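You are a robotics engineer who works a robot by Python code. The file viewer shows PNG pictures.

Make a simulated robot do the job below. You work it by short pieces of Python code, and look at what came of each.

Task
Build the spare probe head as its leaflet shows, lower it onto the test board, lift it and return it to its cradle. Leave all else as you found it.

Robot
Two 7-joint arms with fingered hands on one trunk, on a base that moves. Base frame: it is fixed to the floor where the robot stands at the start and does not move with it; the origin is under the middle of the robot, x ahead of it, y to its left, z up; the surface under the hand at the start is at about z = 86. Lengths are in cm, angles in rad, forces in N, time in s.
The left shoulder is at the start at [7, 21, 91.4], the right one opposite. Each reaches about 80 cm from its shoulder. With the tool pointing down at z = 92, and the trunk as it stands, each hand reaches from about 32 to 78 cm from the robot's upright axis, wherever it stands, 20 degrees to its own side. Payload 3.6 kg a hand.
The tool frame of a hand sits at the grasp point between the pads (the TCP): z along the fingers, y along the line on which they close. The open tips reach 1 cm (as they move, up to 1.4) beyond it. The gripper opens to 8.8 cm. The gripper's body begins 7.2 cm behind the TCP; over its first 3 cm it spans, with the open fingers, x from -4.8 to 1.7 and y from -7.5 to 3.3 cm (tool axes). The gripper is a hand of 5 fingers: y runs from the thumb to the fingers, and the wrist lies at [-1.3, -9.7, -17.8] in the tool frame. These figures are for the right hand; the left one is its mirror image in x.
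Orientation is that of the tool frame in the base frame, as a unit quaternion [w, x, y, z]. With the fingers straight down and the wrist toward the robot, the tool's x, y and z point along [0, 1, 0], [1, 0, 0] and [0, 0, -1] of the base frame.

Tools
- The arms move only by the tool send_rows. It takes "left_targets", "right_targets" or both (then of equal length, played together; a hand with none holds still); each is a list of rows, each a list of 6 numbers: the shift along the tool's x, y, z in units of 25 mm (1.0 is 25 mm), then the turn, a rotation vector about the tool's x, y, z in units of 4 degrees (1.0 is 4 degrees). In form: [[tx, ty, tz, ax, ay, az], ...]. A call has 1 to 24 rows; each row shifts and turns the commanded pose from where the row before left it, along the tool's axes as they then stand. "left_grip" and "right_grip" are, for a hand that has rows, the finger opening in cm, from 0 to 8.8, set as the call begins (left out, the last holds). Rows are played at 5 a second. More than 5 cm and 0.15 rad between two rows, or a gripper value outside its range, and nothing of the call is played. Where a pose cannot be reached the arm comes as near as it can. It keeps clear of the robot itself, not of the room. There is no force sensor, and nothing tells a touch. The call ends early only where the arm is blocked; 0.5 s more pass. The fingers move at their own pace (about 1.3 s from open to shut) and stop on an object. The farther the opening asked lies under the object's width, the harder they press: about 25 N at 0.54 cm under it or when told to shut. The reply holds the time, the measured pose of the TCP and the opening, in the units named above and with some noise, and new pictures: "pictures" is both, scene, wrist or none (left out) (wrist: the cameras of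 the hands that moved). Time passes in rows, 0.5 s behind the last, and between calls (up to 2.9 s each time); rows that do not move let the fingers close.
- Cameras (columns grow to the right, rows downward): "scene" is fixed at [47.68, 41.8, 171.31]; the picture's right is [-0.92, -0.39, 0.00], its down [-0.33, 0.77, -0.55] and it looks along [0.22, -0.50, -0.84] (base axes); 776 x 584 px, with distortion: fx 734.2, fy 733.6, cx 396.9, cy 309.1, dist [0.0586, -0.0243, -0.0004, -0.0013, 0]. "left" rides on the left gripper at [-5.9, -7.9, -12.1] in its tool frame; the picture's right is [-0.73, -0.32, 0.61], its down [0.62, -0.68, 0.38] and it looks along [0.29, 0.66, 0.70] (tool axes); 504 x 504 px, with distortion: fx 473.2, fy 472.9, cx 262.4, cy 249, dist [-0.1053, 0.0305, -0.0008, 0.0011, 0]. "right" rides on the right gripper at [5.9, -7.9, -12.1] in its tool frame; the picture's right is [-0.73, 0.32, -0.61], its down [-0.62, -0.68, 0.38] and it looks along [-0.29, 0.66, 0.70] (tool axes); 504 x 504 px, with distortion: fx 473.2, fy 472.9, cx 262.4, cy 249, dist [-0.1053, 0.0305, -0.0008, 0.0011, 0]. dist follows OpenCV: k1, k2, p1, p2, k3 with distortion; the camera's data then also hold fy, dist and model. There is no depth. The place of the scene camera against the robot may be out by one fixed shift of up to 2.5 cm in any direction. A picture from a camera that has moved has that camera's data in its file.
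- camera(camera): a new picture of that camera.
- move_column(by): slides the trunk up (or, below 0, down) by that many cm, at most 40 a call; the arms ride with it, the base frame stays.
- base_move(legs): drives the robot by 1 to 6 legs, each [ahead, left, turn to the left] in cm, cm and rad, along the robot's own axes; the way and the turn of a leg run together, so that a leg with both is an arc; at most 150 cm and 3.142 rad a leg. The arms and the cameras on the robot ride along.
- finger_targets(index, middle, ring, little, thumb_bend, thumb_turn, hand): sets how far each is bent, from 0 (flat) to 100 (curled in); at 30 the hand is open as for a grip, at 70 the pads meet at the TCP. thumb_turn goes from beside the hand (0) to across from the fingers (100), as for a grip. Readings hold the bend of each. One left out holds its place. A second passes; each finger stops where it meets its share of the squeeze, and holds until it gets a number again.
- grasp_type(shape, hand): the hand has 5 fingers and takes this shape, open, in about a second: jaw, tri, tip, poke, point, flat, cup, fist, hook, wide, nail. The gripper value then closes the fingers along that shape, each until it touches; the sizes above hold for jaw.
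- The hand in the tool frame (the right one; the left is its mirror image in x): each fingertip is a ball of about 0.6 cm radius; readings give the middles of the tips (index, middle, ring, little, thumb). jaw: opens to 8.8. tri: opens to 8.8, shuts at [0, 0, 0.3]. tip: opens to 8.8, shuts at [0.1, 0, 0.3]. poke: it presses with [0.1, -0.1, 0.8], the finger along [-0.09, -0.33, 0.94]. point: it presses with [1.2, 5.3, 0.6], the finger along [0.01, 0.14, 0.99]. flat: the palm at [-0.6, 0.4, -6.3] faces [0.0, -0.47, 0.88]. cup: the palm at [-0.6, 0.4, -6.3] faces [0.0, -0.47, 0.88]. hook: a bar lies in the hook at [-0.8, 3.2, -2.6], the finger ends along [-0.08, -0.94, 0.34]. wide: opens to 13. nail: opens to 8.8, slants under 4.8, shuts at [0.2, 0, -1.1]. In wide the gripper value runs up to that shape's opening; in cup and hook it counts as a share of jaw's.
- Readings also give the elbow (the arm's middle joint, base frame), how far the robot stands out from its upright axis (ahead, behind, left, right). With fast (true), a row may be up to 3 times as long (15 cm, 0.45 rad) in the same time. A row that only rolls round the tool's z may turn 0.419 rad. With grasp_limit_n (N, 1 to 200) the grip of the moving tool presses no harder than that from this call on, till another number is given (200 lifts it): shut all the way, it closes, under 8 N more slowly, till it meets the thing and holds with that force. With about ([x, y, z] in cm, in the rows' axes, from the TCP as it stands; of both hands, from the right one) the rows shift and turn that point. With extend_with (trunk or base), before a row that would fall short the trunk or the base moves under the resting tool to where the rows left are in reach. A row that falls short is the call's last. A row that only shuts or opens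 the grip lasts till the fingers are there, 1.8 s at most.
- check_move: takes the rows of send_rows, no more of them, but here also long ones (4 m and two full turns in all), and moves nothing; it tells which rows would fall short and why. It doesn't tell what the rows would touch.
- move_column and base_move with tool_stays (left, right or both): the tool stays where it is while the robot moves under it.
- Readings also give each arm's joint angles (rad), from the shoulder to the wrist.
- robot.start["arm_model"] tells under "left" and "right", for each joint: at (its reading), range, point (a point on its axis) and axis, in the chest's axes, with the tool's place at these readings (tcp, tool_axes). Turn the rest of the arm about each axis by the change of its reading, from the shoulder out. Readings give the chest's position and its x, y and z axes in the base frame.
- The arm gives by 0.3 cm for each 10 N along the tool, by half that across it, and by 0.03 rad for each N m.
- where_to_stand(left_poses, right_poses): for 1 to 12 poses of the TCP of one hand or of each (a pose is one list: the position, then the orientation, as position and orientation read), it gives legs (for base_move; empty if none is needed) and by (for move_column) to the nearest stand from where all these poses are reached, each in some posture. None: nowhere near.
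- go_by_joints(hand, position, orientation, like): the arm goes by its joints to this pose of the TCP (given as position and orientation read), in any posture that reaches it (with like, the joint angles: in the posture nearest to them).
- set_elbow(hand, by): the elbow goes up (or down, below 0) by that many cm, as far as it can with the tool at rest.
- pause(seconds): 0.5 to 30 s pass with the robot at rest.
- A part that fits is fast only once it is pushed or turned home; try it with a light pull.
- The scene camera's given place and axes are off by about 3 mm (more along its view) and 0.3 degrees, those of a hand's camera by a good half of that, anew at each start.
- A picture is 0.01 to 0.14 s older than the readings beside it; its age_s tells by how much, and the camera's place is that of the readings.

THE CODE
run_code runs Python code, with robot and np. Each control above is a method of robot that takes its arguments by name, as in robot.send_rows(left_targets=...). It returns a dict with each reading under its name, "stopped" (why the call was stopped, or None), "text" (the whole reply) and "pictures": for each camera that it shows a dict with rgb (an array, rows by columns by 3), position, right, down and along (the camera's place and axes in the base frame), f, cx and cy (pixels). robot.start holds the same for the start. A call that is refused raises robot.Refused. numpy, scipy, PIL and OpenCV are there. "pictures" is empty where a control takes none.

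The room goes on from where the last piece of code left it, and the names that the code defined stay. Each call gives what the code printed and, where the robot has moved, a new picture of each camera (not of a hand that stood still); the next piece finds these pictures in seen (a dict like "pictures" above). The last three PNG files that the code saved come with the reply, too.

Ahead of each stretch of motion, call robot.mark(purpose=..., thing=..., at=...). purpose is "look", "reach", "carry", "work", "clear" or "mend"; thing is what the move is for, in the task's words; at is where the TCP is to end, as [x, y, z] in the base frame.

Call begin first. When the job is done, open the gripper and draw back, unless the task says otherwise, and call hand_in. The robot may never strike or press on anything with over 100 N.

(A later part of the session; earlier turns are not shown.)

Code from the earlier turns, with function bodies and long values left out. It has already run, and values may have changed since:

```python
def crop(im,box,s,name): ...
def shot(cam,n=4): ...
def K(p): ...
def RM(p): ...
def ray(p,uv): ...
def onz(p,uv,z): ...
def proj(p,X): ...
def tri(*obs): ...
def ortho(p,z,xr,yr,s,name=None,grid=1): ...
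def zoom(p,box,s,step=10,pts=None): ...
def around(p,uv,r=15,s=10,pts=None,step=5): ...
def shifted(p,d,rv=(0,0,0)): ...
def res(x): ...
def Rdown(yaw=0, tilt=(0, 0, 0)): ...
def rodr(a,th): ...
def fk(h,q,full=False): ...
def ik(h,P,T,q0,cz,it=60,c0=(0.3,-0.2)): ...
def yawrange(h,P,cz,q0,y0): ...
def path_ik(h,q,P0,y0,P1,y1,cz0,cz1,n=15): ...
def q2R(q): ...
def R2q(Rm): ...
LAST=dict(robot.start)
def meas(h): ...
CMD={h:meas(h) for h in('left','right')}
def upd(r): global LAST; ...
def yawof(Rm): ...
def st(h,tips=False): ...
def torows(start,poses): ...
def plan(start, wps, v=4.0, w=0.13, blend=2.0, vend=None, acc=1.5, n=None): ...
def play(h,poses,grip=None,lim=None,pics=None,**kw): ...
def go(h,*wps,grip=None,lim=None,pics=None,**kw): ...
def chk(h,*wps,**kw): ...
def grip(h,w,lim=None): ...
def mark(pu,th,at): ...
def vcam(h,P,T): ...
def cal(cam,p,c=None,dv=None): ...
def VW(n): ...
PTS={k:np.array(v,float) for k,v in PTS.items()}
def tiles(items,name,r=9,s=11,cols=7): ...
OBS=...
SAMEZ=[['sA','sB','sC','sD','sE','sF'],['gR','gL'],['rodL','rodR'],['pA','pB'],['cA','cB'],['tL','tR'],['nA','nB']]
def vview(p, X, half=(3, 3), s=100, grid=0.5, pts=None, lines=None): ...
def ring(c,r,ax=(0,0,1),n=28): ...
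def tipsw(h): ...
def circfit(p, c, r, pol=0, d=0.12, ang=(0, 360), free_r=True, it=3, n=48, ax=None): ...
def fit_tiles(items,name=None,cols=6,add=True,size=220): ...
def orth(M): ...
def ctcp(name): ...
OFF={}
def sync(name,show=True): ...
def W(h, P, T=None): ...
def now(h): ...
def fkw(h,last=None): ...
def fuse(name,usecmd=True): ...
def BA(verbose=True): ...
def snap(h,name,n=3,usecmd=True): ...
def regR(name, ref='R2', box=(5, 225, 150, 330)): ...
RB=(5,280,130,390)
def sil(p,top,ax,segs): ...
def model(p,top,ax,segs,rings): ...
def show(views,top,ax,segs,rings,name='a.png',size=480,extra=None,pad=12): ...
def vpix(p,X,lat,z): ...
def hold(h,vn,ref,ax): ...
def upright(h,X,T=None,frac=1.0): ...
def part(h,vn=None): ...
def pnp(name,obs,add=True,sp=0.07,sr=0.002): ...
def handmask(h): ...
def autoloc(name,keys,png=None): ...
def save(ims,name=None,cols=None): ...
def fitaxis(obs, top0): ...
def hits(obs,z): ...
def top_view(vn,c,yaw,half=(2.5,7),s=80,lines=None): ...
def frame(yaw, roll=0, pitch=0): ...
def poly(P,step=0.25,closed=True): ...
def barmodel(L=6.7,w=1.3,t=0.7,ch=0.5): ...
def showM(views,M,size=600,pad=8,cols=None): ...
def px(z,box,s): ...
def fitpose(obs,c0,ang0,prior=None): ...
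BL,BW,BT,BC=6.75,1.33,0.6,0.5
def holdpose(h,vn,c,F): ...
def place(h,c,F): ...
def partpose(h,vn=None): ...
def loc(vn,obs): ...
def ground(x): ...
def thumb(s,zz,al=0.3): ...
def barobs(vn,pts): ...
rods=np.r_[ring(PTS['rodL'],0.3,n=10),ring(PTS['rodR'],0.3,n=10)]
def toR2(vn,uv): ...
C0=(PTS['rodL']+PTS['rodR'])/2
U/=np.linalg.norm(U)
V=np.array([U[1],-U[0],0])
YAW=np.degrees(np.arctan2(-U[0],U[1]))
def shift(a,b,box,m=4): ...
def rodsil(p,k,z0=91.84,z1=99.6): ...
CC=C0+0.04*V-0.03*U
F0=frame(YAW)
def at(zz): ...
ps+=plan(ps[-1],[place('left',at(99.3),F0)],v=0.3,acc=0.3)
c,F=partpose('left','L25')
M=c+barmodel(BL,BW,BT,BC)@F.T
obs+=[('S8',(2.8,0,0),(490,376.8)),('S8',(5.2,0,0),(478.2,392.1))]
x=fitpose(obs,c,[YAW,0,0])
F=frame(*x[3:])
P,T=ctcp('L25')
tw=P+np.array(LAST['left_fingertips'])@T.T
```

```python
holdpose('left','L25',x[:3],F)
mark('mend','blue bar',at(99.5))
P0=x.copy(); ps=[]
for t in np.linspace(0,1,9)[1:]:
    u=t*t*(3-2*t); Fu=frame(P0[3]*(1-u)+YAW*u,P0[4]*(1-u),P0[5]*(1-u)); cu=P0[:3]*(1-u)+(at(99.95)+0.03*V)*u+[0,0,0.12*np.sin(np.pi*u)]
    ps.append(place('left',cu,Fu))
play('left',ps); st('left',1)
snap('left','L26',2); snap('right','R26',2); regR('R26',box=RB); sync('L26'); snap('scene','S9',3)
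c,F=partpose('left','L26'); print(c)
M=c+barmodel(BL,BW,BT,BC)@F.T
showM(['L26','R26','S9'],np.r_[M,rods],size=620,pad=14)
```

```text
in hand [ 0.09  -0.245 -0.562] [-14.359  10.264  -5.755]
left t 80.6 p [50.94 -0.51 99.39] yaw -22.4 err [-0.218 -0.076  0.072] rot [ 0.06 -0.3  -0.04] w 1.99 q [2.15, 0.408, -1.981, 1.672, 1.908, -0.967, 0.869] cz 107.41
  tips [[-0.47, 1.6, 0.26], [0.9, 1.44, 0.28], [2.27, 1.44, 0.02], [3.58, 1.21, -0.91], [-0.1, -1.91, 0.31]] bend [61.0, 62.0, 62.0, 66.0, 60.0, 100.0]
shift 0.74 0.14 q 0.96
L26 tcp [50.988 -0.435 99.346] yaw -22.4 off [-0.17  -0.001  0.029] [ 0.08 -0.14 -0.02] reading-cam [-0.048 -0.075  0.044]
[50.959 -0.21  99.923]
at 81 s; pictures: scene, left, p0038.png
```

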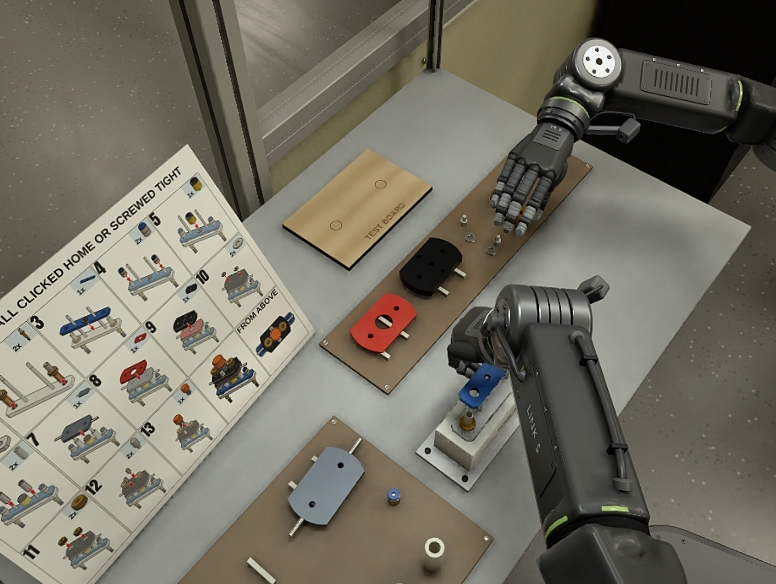

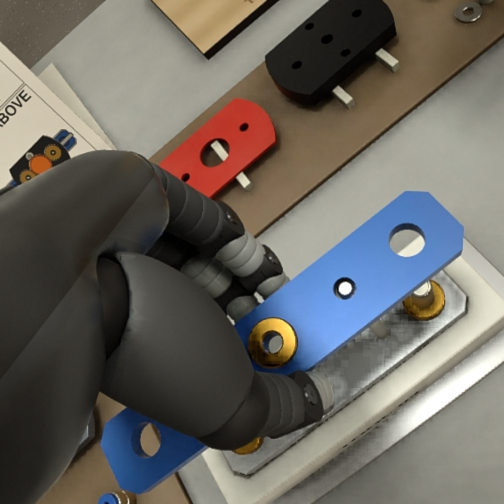

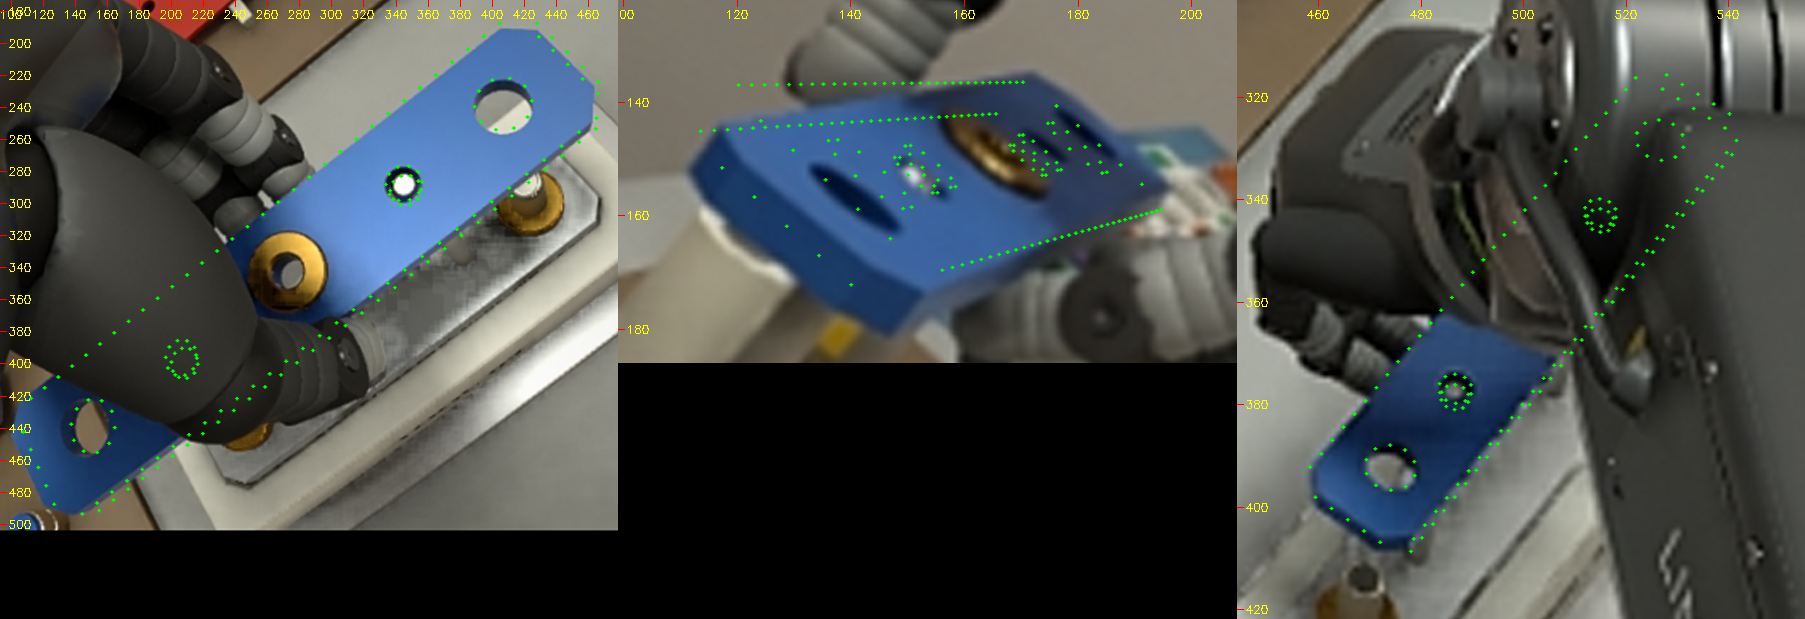

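```python
holdpose('left','L26',c+[0,0,-0.03],frame(YAW,0,1.8))
mark('carry','blue bar',at(95))
ps=plan(CMD['left'],[place('left',at(99.5),F0),place('left',at(96.0),F0)],v=0.5,acc=0.3,blend=0.2)
play('left',ps); st('left',1)
snap('left','L27',2); snap('right','R27',2); regR('R27',box=RB); sync('L27')
c,F=partpose('left','L27'); print(c)
M=c+barmodel(BL,BW,BT,BC)@F.T
save([zoom(VW('L27'),(90,150,504,504),2,20,pts=proj(VW('L27'),M)),vview(VW('R27'),at(97.5),(5.5,6),65)])
```

```text
in hand [ 0.095 -0.238 -0.534] [-14.138  12.085  -5.933]
left t 83.0 p [51.01 -0.45 95.42] yaw -23.1 err [-0.125 -0.041 -0.011] rot [ 0.11 -0.23 -0.26] w 1.95 q [2.096, 0.421, -2.03, 1.712, 1.852, -0.867, 0.901] cz 107.41
  tips [[-0.47, 1.6, 0.26], [0.9, 1.44, 0.28], [2.27, 1.44, 0.02], [3.58, 1.21, -0.91], [-0.1, -1.91, 0.31]] bend [61.0, 62.0, 62.0, 66.0, 60.0, 100.0]
shift 0.89 -0.02 q 0.95
L27 tcp [51.005 -0.413 95.448] yaw -22.9 off [-0.13  -0.003  0.016] [ 0.05 -0.1  -0.08] reading-cam [ 0.005 -0.037 -0.028]
[50.982 -0.171 95.987]
at 83 s; pictures: scene, left, p0039.png
```

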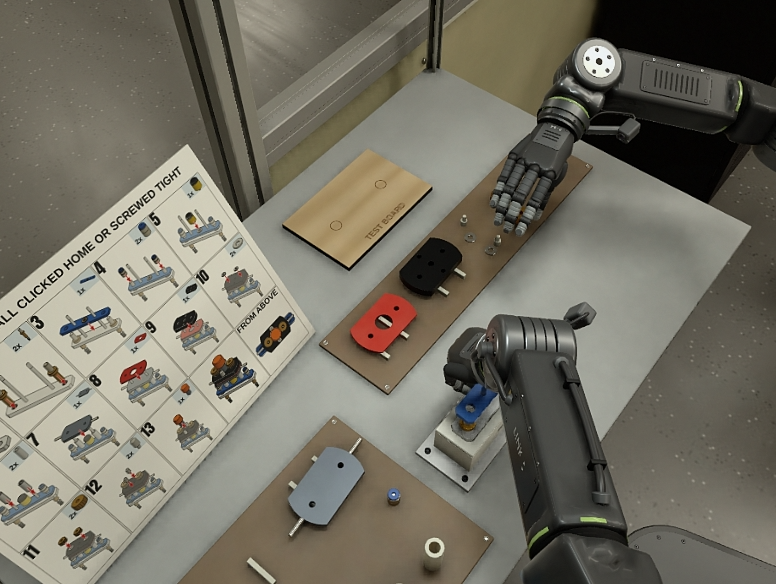

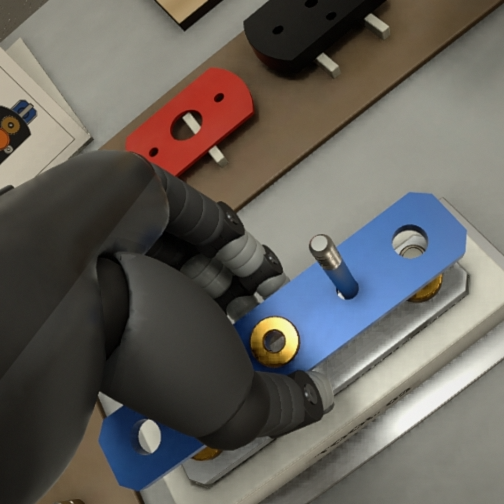

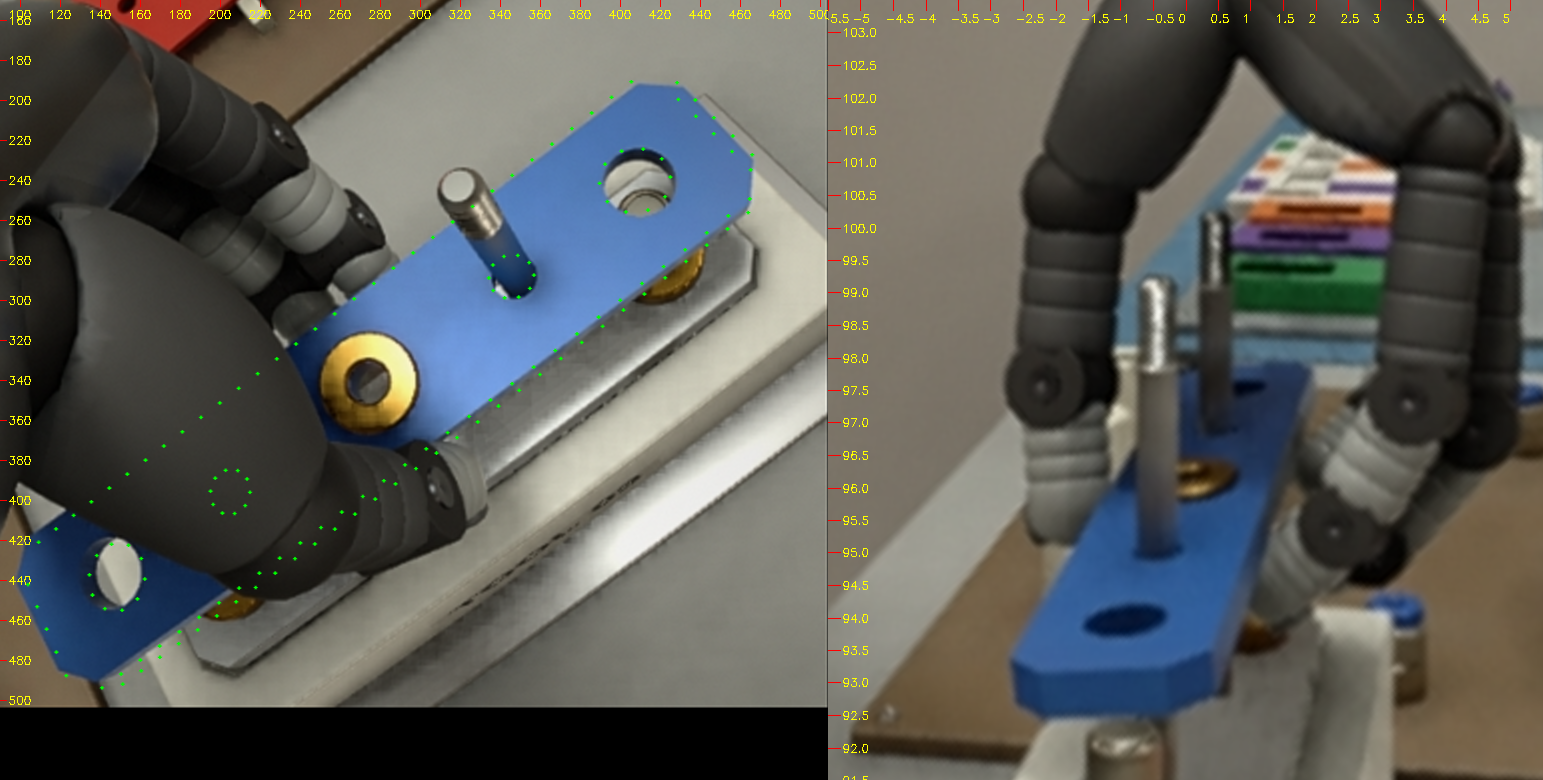

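```python
go('left',place('left',at(94.05),F0),v=0.4,acc=0.3); st('left',1)
snap('left','L28',1); 
mark('clear','blue bar',at(100))
grip('left',4.2); st('left',1)
snap('left','L29',2); snap('right','R29',2); regR('R29',box=RB); sync('L29')
save([zoom(VW('L28'),(90,150,504,504),1.5,20),zoom(VW('L29'),(90,150,504,504),1.5,20),vview(VW('R29'),at(94)-5.2*U,(3.5,3),90)])
```

```text
left t 84.7 p [50.82 -0.38 93.56] yaw -23.1 err [-0.275  0.027  0.066] rot [ 0.07 -0.19 -0.32] w 1.65 q [2.07, 0.421, -2.051, 1.733, 1.805, -0.831, 0.934] cz 107.41
  tips [[-0.54, 1.46, 0.3], [0.83, 1.37, 0.3], [2.27, 1.44, 0.02], [3.58, 1.21, -0.91], [0.06, -1.7, 0.24]] bend [62.0, 63.0, 62.0, 66.0, 62.0, 100.0]
left t 85.6 p [50.85 -0.38 93.58] yaw -23.1 err [-0.245  0.027  0.086] rot [ 0.07 -0.19 -0.32] w 4.12 q [2.07, 0.421, -2.051, 1.733, 1.805, -0.831, 0.934] cz 107.41
  tips [[-0.49, 2.68, 0.36], [0.9, 2.65, 0.28], [2.45, 2.66, 0.04], [3.54, 2.91, -0.99], [-0.01, -2.88, 0.22]] bend [50.0, 51.0, 51.0, 51.0, 53.0, 100.0]
shift 0.85 0.15 q 0.94
L29 tcp [50.897 -0.359 93.517] yaw -22.9 off [-0.198  0.048  0.024] [ 0.07 -0.05 -0.13] reading-cam [-0.047 -0.021  0.063]
at 86 s; pictures: scene, left, p0040.png
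```

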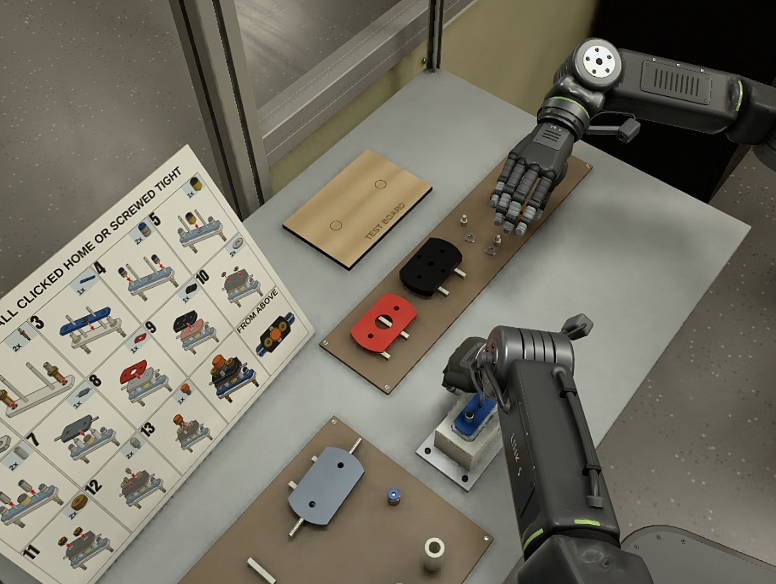

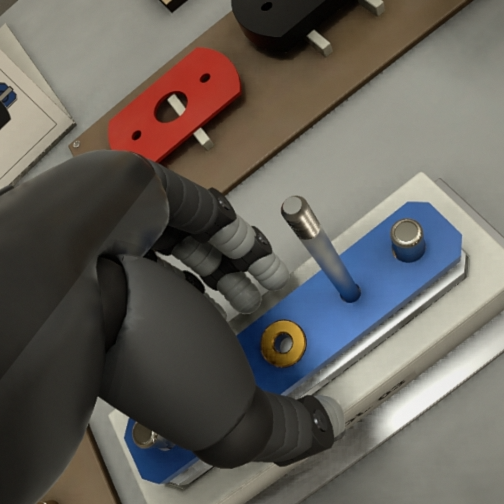

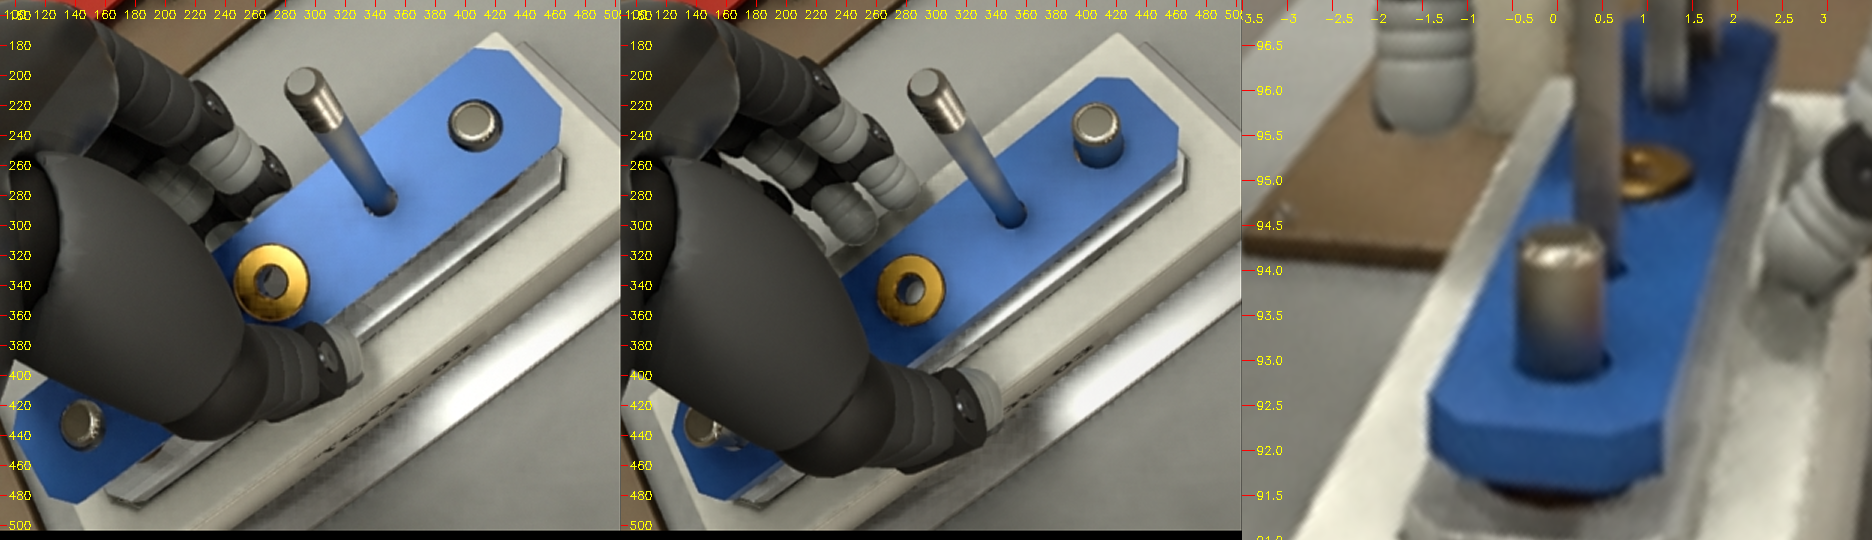

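```python
CLEAR=lambda: None
mark('reach','first blue fitting',[57.3,14.8,88.0])
c,Rc=CMD['left']; T3=Rdown(-15); VC=np.array([0.18,0,0.3])
GC=np.r_[PTS['cA'][:2],87.65]-T3@VC
OFF['left']=(np.array([-0.08,0.05,0.07]),np.eye(3))
ps=plan(CMD['left'],[(c+[0,0,8.2],Rc),W('left',GC+[-1,-3,10],T3),W('left',GC+[0,0,6],T3),W('left',GC+[0,0,2.6],T3)],v=3.5,blend=2.0)
print([p[0].round(1).tolist() for p in ps])
play('left',ps,grip=3.0); st('left',1)
snap('left','L30',2); snap('right','R30',3); regR('R30',box=RB); snap('scene','S10',4)
o=autoloc('L30',['sA','sB','cA','gL','gR','sC'],1); sync('L30')
save([zoom(VW('L30'),(200,230,420,450),3,20,pts=proj(VW('L30'),ring(PTS['cA'],0.68))),vview(VW('R30'),at(94),(3,3.5),100),zoom(VW('S10'),(480,335,545,400),10,5)])
```

```text
[[51.1, -0.4, 94.6], [51.1, -0.4, 97.1], [51.1, -0.3, 100.4], [51.9, 1.5, 101.1], [53.2, 4.4, 100.2], [54.5, 7.3, 99.3], [55.8, 10.3, 98.3], [56.8, 12.7, 96.5], [57.3, 14.2, 94.3], [57.4, 14.7, 92.4], [57.4, 14.7, 91.1], [57.4, 14.7, 90.5]]
left t 88.4 p [57.07 14.89 90.76] yaw -15.0 err [-0.371  0.18   0.28 ] rot [0.02 0.16 0.05] w 2.99 q [2.037, 0.738, -2.145, 1.841, 1.285, -0.813, 0.998] cz 107.38
  tips [[-0.51, 1.96, 0.33], [0.85, 2.15, 0.31], [2.43, 2.1, -0.04], [3.64, 2.34, -1.04], [0.0, -2.25, 0.24]] bend [57.0, 56.0, 57.0, 56.0, 56.0, 100.0]
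shift 0.31 0.34 q 0.95
L30 dv [-0.04 -0.04  0.06] [-0.04 -0.03  0.02] {'sB': 0.3, 'sC': 0.3}
L30 tcp [57.184 14.799 90.697] yaw -15.0 off [-0.257  0.09   0.217] [-0.    0.11 -0.01] reading-cam [-0.114  0.091  0.063]
at 88 s; pictures: scene, left, p0041.png, p0042.png
```

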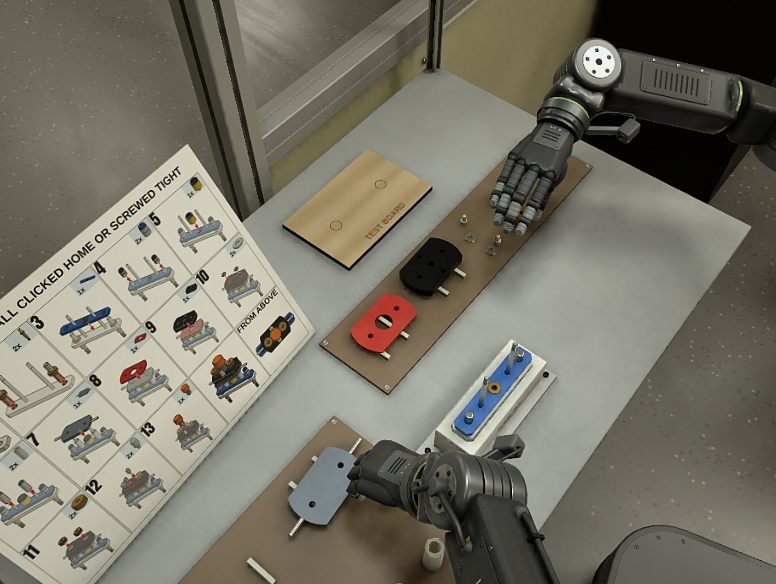

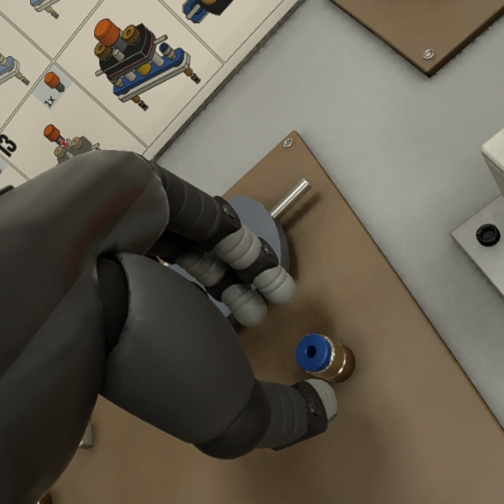

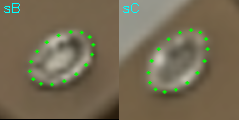

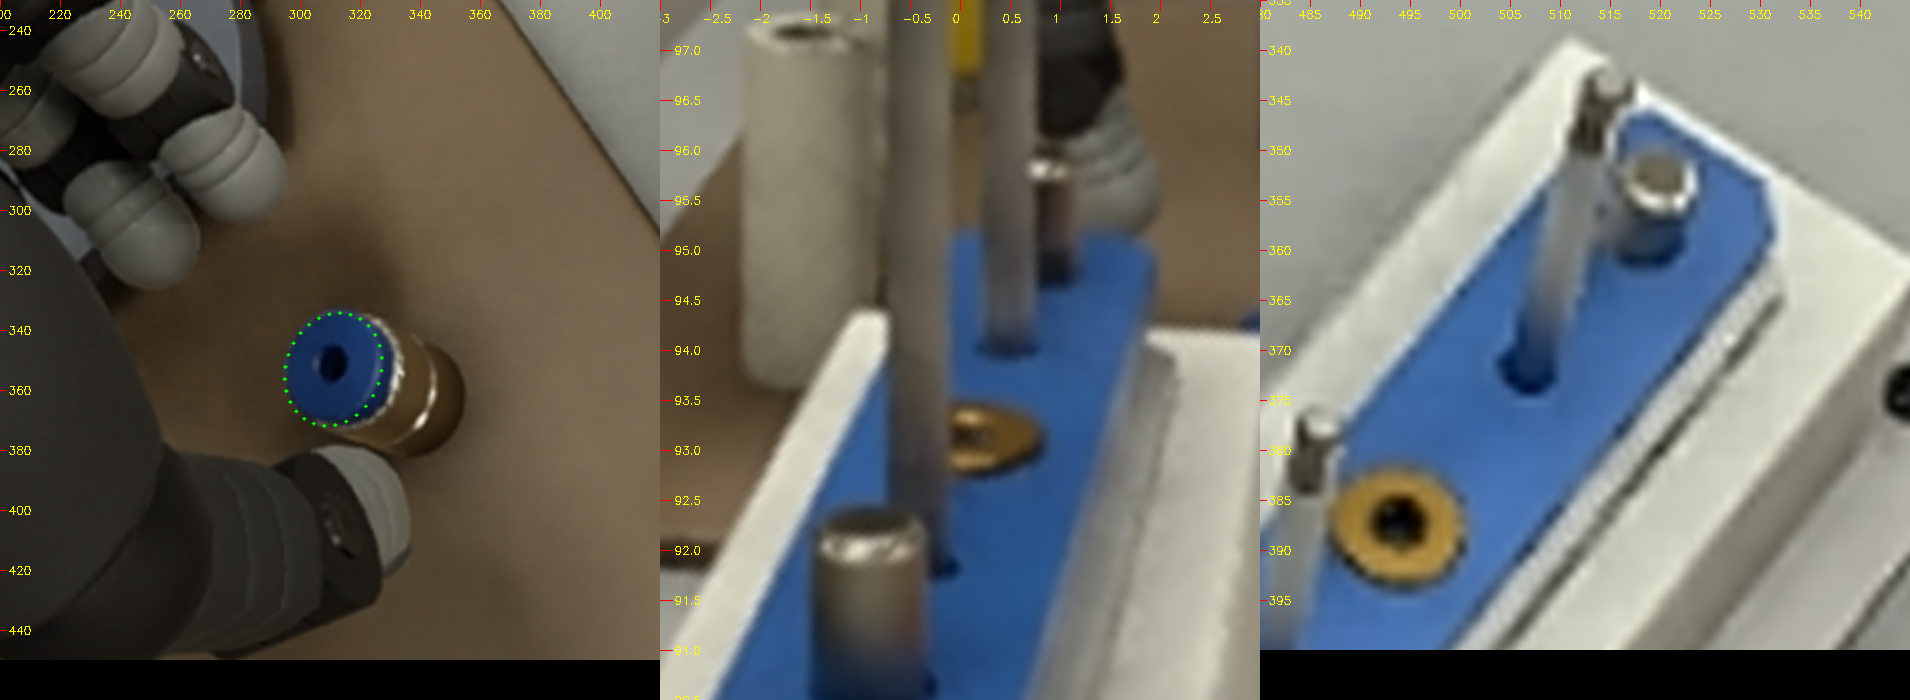

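```python
go('left',W('left',GC,T3),v=1.2,acc=0.8)
grip('left',0.85,lim=10); st('left',1)
snap('left','L31',1)
mark('carry','first blue fitting',[52.4,4.6,94.3])
c=CMD['left'][0]; T4=Rdown(-10)
tg=np.r_[PTS['qL'][:2],94.38+1.0+0.9]-T4@VC
ps=plan(CMD['left'],[c+[0,0,1.5],c+[-0.5,-1,8.5],W('left',tg+[0,0.5,1.5],T4),W('left',tg,T4)],v=2.5,acc=0.9,blend=2.5)
print([p[0].round(1).tolist() for p in ps])
play('left',ps); st('left',1)
snap('left','L32',3); snap('right','R32',3); regR('R32',box=RB); snap('scene','S11',4)
o=autoloc('L32',['rodL','rodR','sA','sB','gL','gR','sC'],1); sync('L32')
save([zoom(VW('L32'),(230,280,380,430),4.5,10),vview(VW('R32'),PTS['qL']+[0,0,1.2],(2,2.5),135),zoom(VW('S11'),(450,390,490,430),14,5)])
```

```text
left t 91.2 p [57.42 14.85 87.83] yaw -15.0 err [-0.197  0.18   0.097] rot [-0.    0.11  0.04] w 0.96 q [1.972, 0.728, -2.154, 1.826, 1.204, -0.78, 1.044] cz 107.38
  tips [[-0.57, 1.02, 0.34], [1.04, 1.1, 0.26], [2.39, 0.52, 0.01], [3.62, 0.68, -1.02], [-0.11, -1.07, 0.17]] bend [66.0, 67.0, 70.0, 70.0, 65.0, 100.0]
[[57.6, 14.7, 88.4], [57.6, 14.6, 90.0], [57.4, 14.2, 92.3], [57.2, 13.9, 94.5], [56.7, 12.9, 96.0], [55.8, 11.1, 96.7], [54.8, 9.1, 97.1], [53.9, 7.3, 97.4], [53.1, 5.8, 97.7], [52.7, 4.9, 97.5], [52.7, 4.6, 96.7], [52.7, 4.5, 96.4]]
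left t 94.2 p [52.3   4.32 96.51] yaw -10.3 err [-0.374 -0.168  0.147] rot [-0.18 -0.04 -0.31] w 0.77 q [2.157, 0.497, -2.032, 1.934, 1.342, -1.028, 1.353] cz 107.41
  tips [[-0.49, 0.94, 0.42], [1.04, 1.1, 0.26], [2.43, 0.4, -0.02], [3.57, 0.63, -1.02], [0.0, -1.19, 0.34]] bend [66.0, 67.0, 71.0, 71.0, 66.0, 100.0]
shift 0.73 0.25 q 0.97
L32 dv [-0.06  0.02 -0.04] [-0.1   0.03 -0.04] {'rodR': 0.1, 'sA': 0.1, 'sB': 0.2}
L32 tcp [52.388  4.429 96.438] yaw -10.2 off [-0.286 -0.059  0.075] [-0.08 -0.08 -0.25] reading-cam [-0.088 -0.109  0.072]
at 94 s; pictures: scene, left, p0043.png, p0044.png
```

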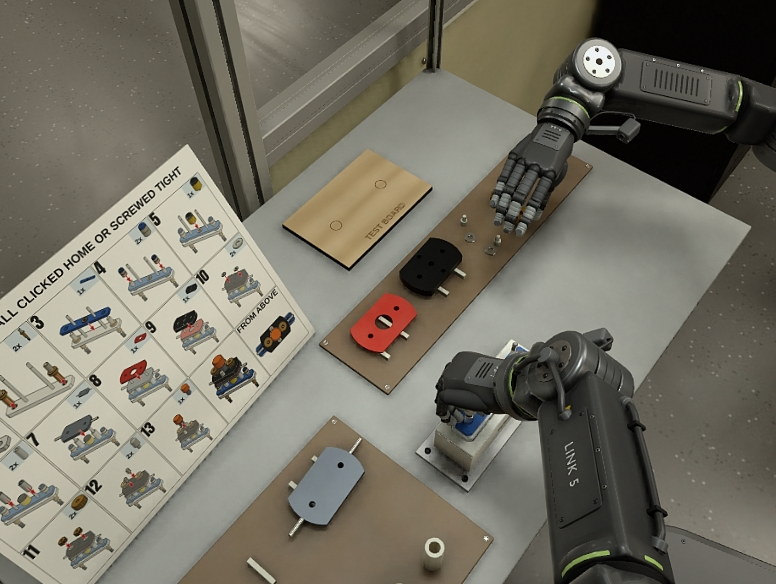

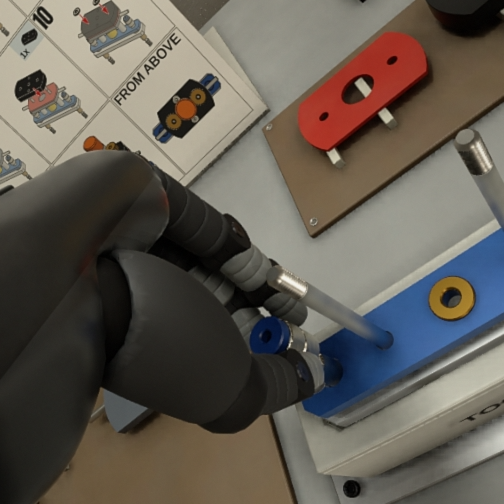

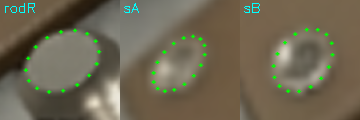

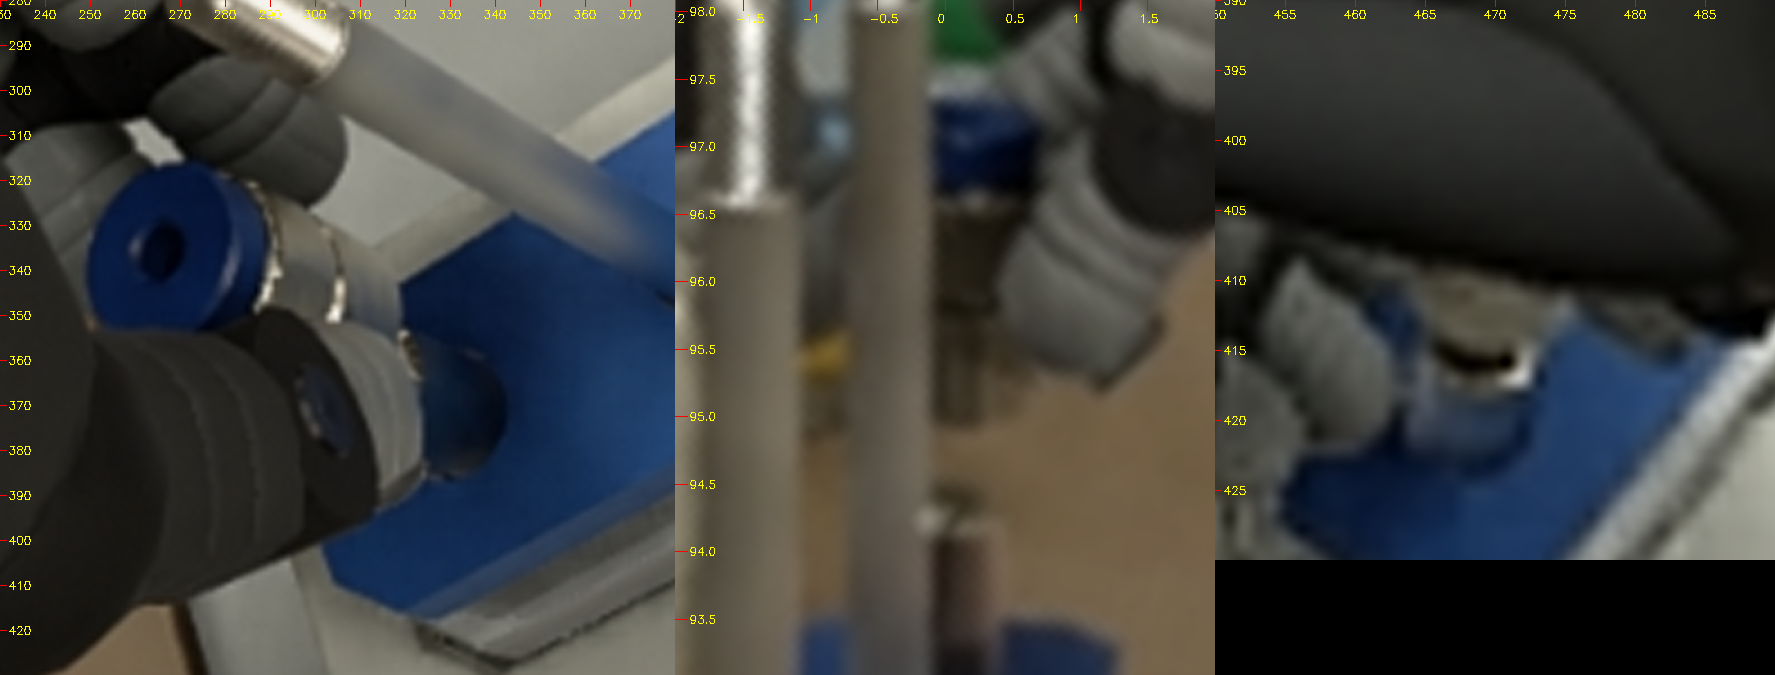

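```python
PTS['ins']=np.r_[C0[:2],93.15]
fit_tiles([('qL','S10',0.4,dict(d=0.2,pol=1)),('ins','S10',0.8,dict(d=0.3)),('ins','L32',0.8,dict(d=0.25)),('ins','L29',0.8,dict(d=0.3)),('qR','L29',0.37,dict(d=0.2,pol=1)),('rodR','L29',0.19,dict(d=0.2,pol=-1))],1,add=False,size=200)
p=VW('R32')
top,e=tri((VW('L32'),(265.6,335.4)),(p,vpix(p,PTS['qL'],0.0,97.13))); print(top,e)
CSEG=[(0.05,0.45,0.68),(0.5,2.0,0.75)]; CRING=[(0,0.66),(2.0,0.75)]
stub=lambda vn,q: model(VW(vn),q,[0,0,1],[(0.1,1.4,0.45)],[(0,0.37),(1.43,0.45)])
ims=[]
for vn,box,s in(('L32',(240,300,360,410),6),('R32',(115,160,175,225),10),('S11',(455,398,485,428),20)):
    ims.append(zoom(VW(vn),box,s,10,pts=proj(VW(vn),np.r_[model(VW(vn),top,[0,0,1],CSEG,CRING),stub(vn,PTS['qL'])])))
save(ims)
```

```text
qL S10 d [-0.06 -0.06] r 0.39 [469.3 413.3]
ins S10 d [0.07 0.01] r 0.82 [493.6 388. ]
ins L32 d [ 0.04 -0.04] r 0.75 [450.3 297.1]
ins L29 d [ 0.1  -0.08] r 0.76 [281.7 343. ]
qR L29 d [ 0.03 -0.05] r 0.34 [406.1 230.6]
rodR L29 d [ 0.06 -0.07] r 0.19 [291.9 205.1]
[52.435  4.576 97.18 ] [array([0.3, 0.3]), array([0.2, 0. ])]
at 94 s; pictures: p0045.png, p0046.png
```

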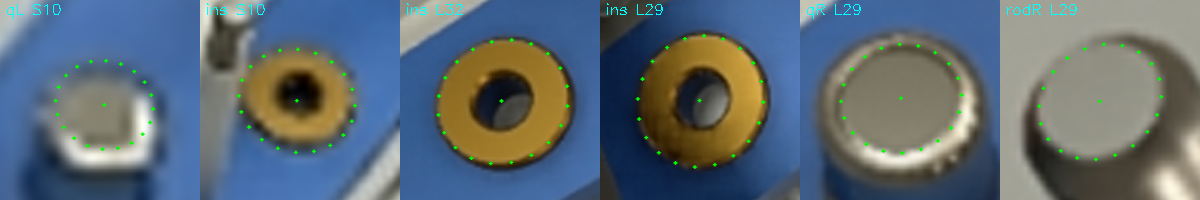

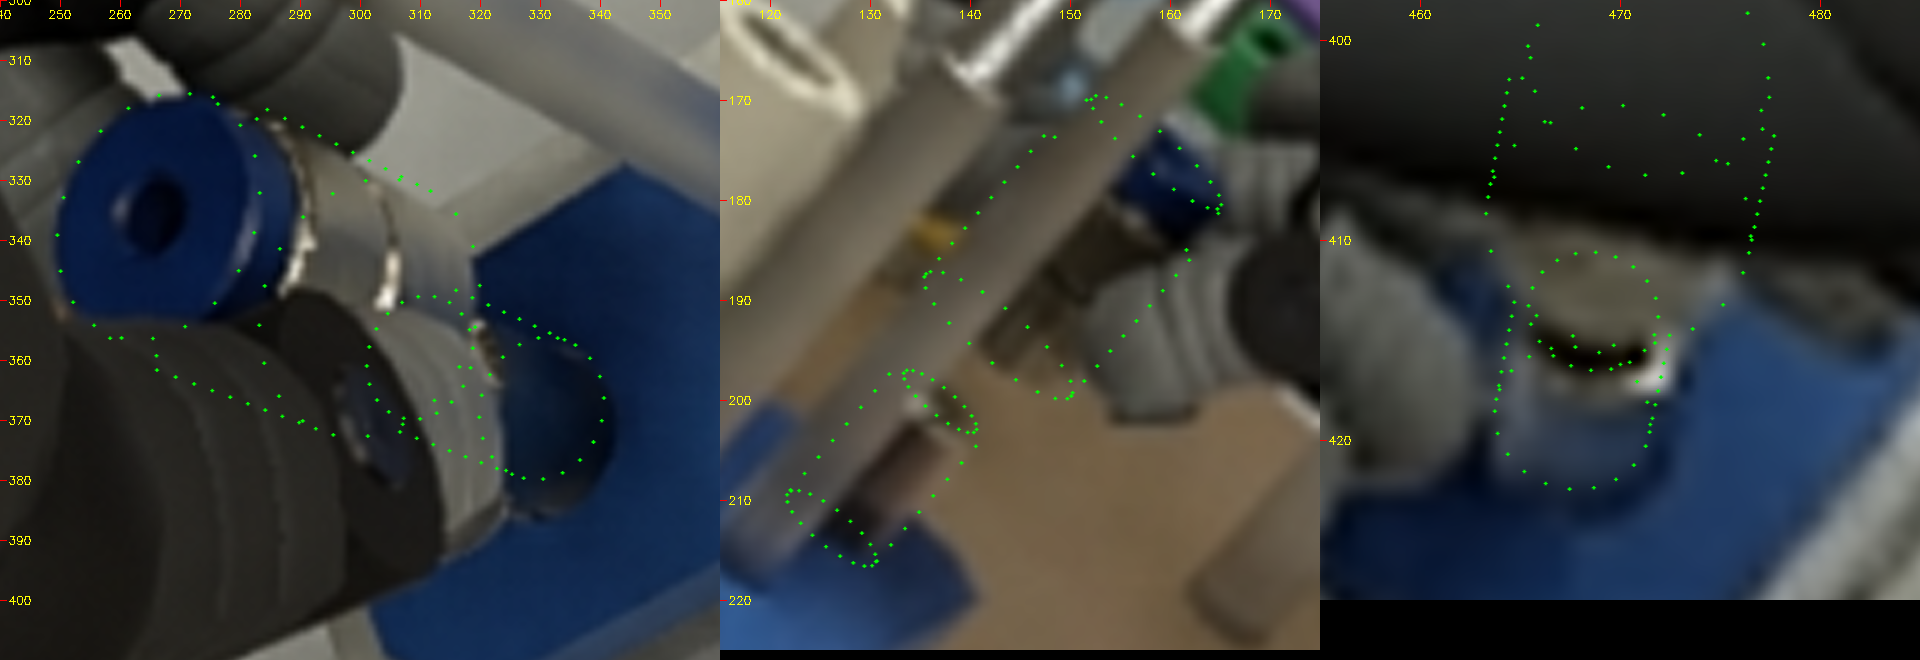

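```python
PTS['qL']=np.array([52.38,4.74,94.38]); OBS.pop('qL'); SAMEZ.remove(['qL','qR'])
hold('left','L32',top,[0.025,-0.015,1])
Q=PTS['qL']
ps=plan(CMD['left'],[upright('left',Q+[0,0,2.3])],v=0.4,w=0.03,acc=0.4)
ps+=plan(ps[-1],[upright('left',Q+[0,0,1.4])],v=0.25,acc=0.3)
play('left',ps); st('left',1)
def look(n,box=(230,280,380,430),X=None,half=(2,2.5),h='left',usecmd=True,keys=('rodL','rodR','sA','sB','gL','gR','sC'),lines=None,nL=2):
    o='right' if h=='left' else 'left'; a=h[0].upper()+str(n); b=o[0].upper()+str(n)
    snap(h,a,nL,usecmd); snap(o,b,2)
    if o=='right': regR(b,box=RB)
    else: regL(b)
    if keys: autoloc(a,keys)
    sync(a)
    s=620/max(box[2]-box[0],box[3]-box[1])
    save([zoom(VW(a),box,s,20,pts=None if lines is None else proj(VW(a),lines(VW(a)))),vview(VW(b),X,half,310/half[1],lines=None if lines is None else [lines(VW(b))])])
look(33,X=Q+[0,0,0.5])
print(part('left','L33'))
```

```text
held (array([ 0.152,  0.022, -0.742]), array([-0.011,  0.031, -0.999]))
left t 96.4 p [52.29  4.62 95.03] yaw -10.4 err [-0.348 -0.021  0.066] rot [ 0.16  0.06 -0.4 ] w 0.93 q [2.131, 0.511, -2.049, 1.97, 1.255, -1.011, 1.415] cz 107.41
  tips [[-0.52, 0.97, 0.23], [0.87, 0.95, 0.27], [2.43, 0.4, -0.02], [3.57, 0.63, -1.02], [-0.01, -1.29, 0.21]] bend [67.0, 67.0, 71.0, 71.0, 64.0, 100.0]
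shift 0.72 0.14 q 0.97
L33 dv [-0.05  0.   -0.05] [-0.06  0.03 -0.04] {'rodR': 0.1, 'sA': 0.1, 'sB': 0.3}
L33 tcp [52.338  4.651 94.966] yaw -10.3 off [-0.3    0.01   0.003] [ 0.15  0.03 -0.29] reading-cam [-0.048 -0.031  0.064]
(array([52.368,  4.806, 95.708]), array([ 0.002, -0.004,  1.   ]))
at 96 s; pictures: scene, left, p0047.png
```

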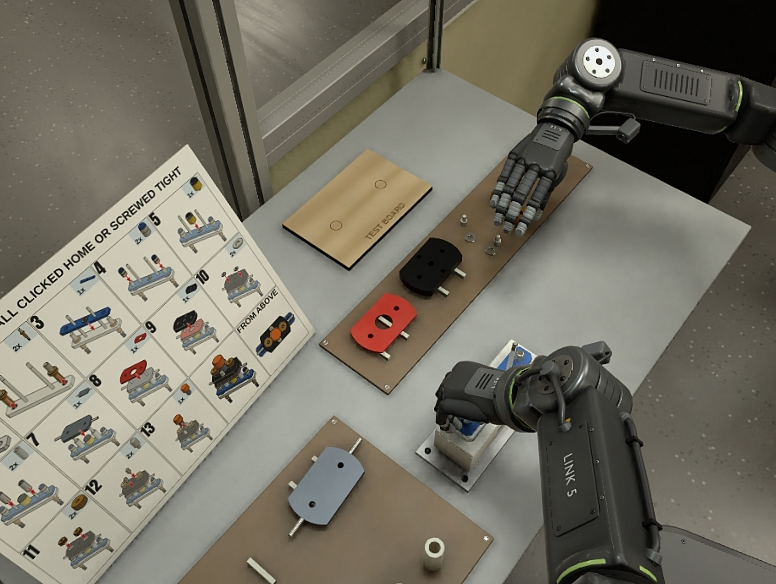

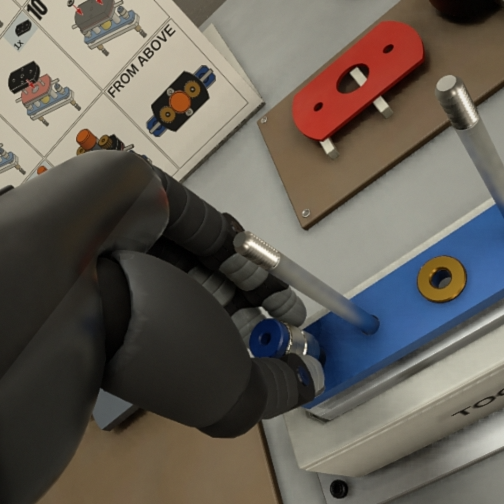

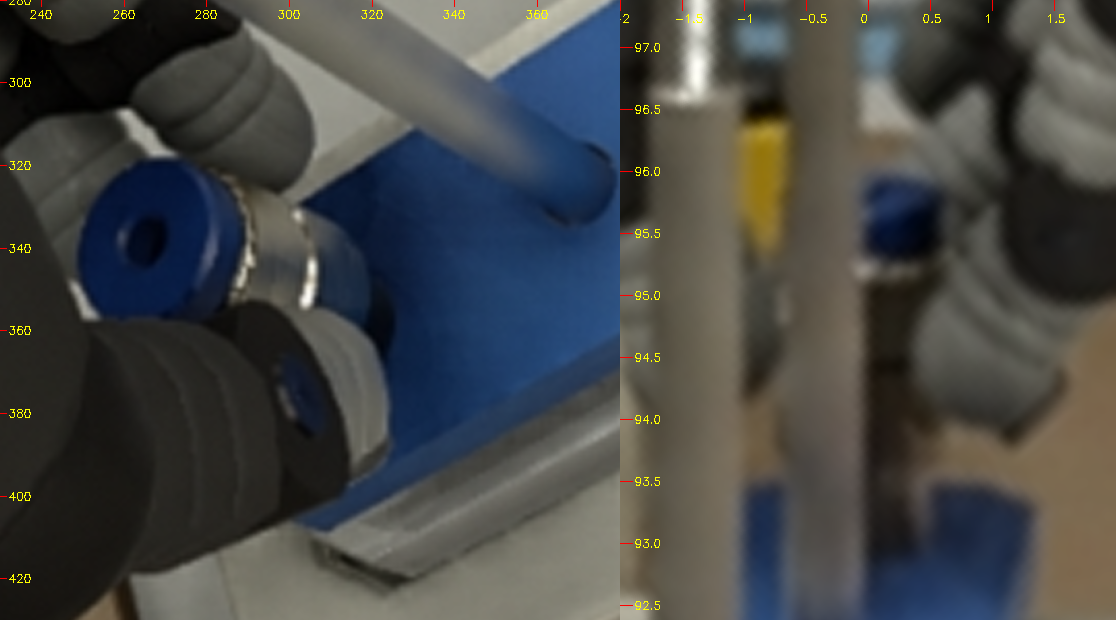

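```python
mark('work','first blue fitting',[52.3,4.6,94.0])
c,Rc=CMD['left']
go('left',c+[0,0,-1.1],v=0.25,acc=0.3); st('left',1)
look(34,X=Q+[0,0,0.0],usecmd=False)
print(part('left','L34'))
```

```text
left t 98.0 p [52.33  4.57 93.97] yaw -10.4 err [-0.308 -0.071  0.106] rot [ 0.23 -0.03 -0.39] w 0.75 q [2.121, 0.504, -2.072, 1.977, 1.222, -0.993, 1.449] cz 107.43
  tips [[-0.48, 0.98, 0.48], [0.83, 0.88, 0.45], [2.43, 0.4, -0.02], [3.57, 0.63, -1.02], [0.06, -1.28, 0.38]] bend [66.0, 66.0, 71.0, 71.0, 65.0, 100.0]
shift 0.86 0.28 q 0.97
L34 dv [-0.01  0.04 -0.02] [-0.03  0.06 -0.01] {'rodR': 0.0, 'sA': 0.1, 'sB': 0.1}
L34 tcp [52.305  4.618 93.938] yaw -10.3 off [-0.333 -0.023  0.074] [ 0.2  -0.04 -0.3 ] reading-cam [ 0.025 -0.048  0.032]
(array([52.333,  4.772, 94.679]), array([ 0.001, -0.005,  1.   ]))
at 98 s; pictures: scene, left, p0048.png
```

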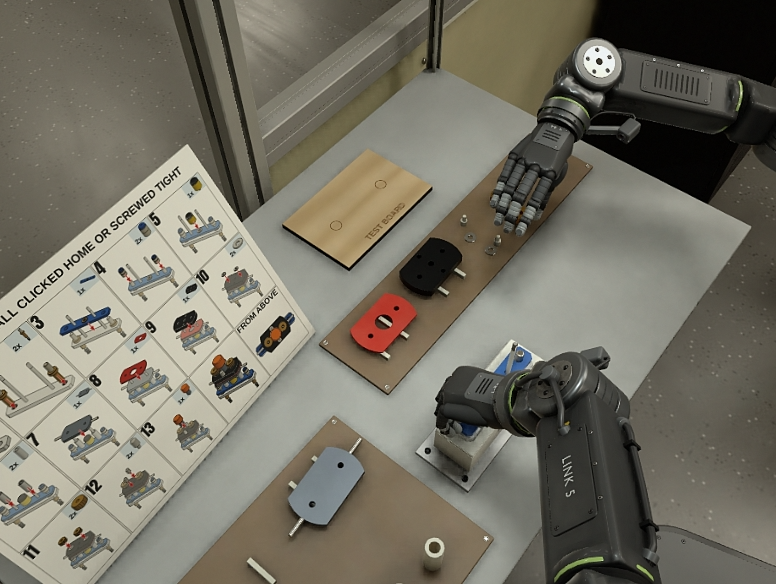

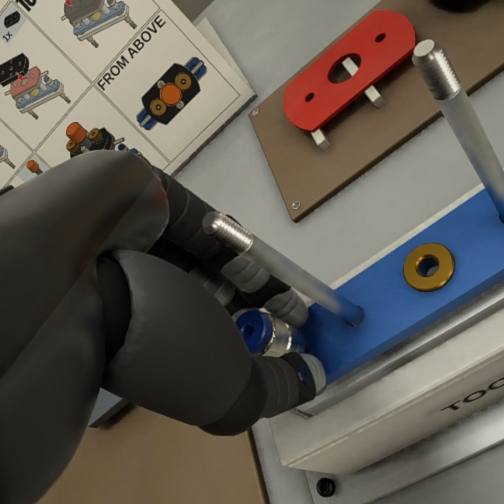

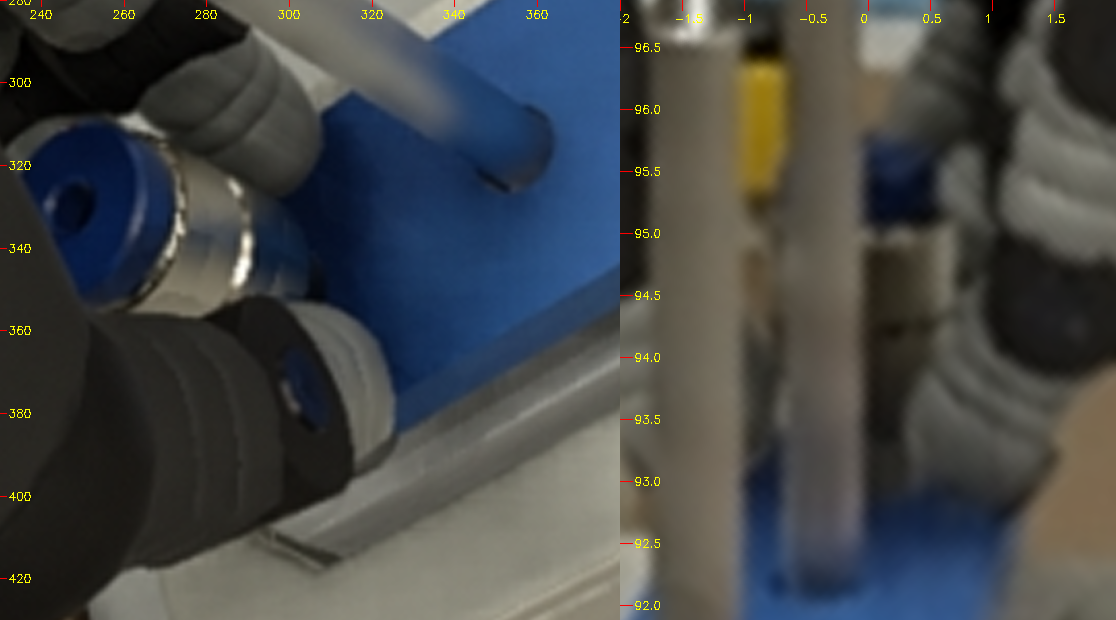

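```python
c,Rc=CMD['left']
go('left',c+[0.03,0,1.25],grip=1.7,v=0.8,acc=0.6)
grip('left',0.4,lim=22); st('left',1)
c,Rc=CMD['left']
go('left',c+[0,0,-1.1],v=0.2,acc=0.3); st('left',1)
look(35,X=Q+[0,0,0.0],usecmd=False)
```

```text
left t 100.4 p [52.31  4.49 95.14] yaw -10.4 err [-0.358 -0.151  0.026] rot [ 0.16  0.06 -0.4 ] w 0.68 q [2.138, 0.508, -2.054, 1.969, 1.26, -1.005, 1.417] cz 107.42
  tips [[-0.48, 0.82, 0.35], [1.01, 1.06, 0.35], [2.35, 0.38, 0.02], [3.66, 0.68, -1.01], [-0.17, -0.82, 0.27]] bend [67.0, 65.0, 71.0, 70.0, 67.0, 100.0]
left t 102.4 p [52.32  4.53 94.68] yaw -10.4 err [-0.348 -0.111  0.666] rot [ 0.06 -0.18 -0.4 ] w 0.82 q [2.122, 0.51, -2.059, 1.969, 1.239, -0.998, 1.426] cz 107.51
  tips [[-0.49, 0.82, 0.32], [1.05, 1.03, 0.18], [2.35, 0.38, 0.02], [3.66, 0.68, -1.01], [-0.06, -0.94, 0.17]] bend [70.0, 68.0, 71.0, 71.0, 66.0, 100.0]
shift 2.09 0.76 q 0.96
L35 dv [-0.    0.03 -0.03] [-0.08  0.04 -0.02] {'rodR': 0.1, 'sA': 0.1, 'sB': 0.2}
L35 tcp [52.288  4.587 94.673] yaw -10.4 off [-0.38  -0.054  0.66 ] [ 0.03 -0.21 -0.42] reading-cam [ 0.032 -0.057  0.007]
at 102 s; pictures: scene, left, p0049.png
```

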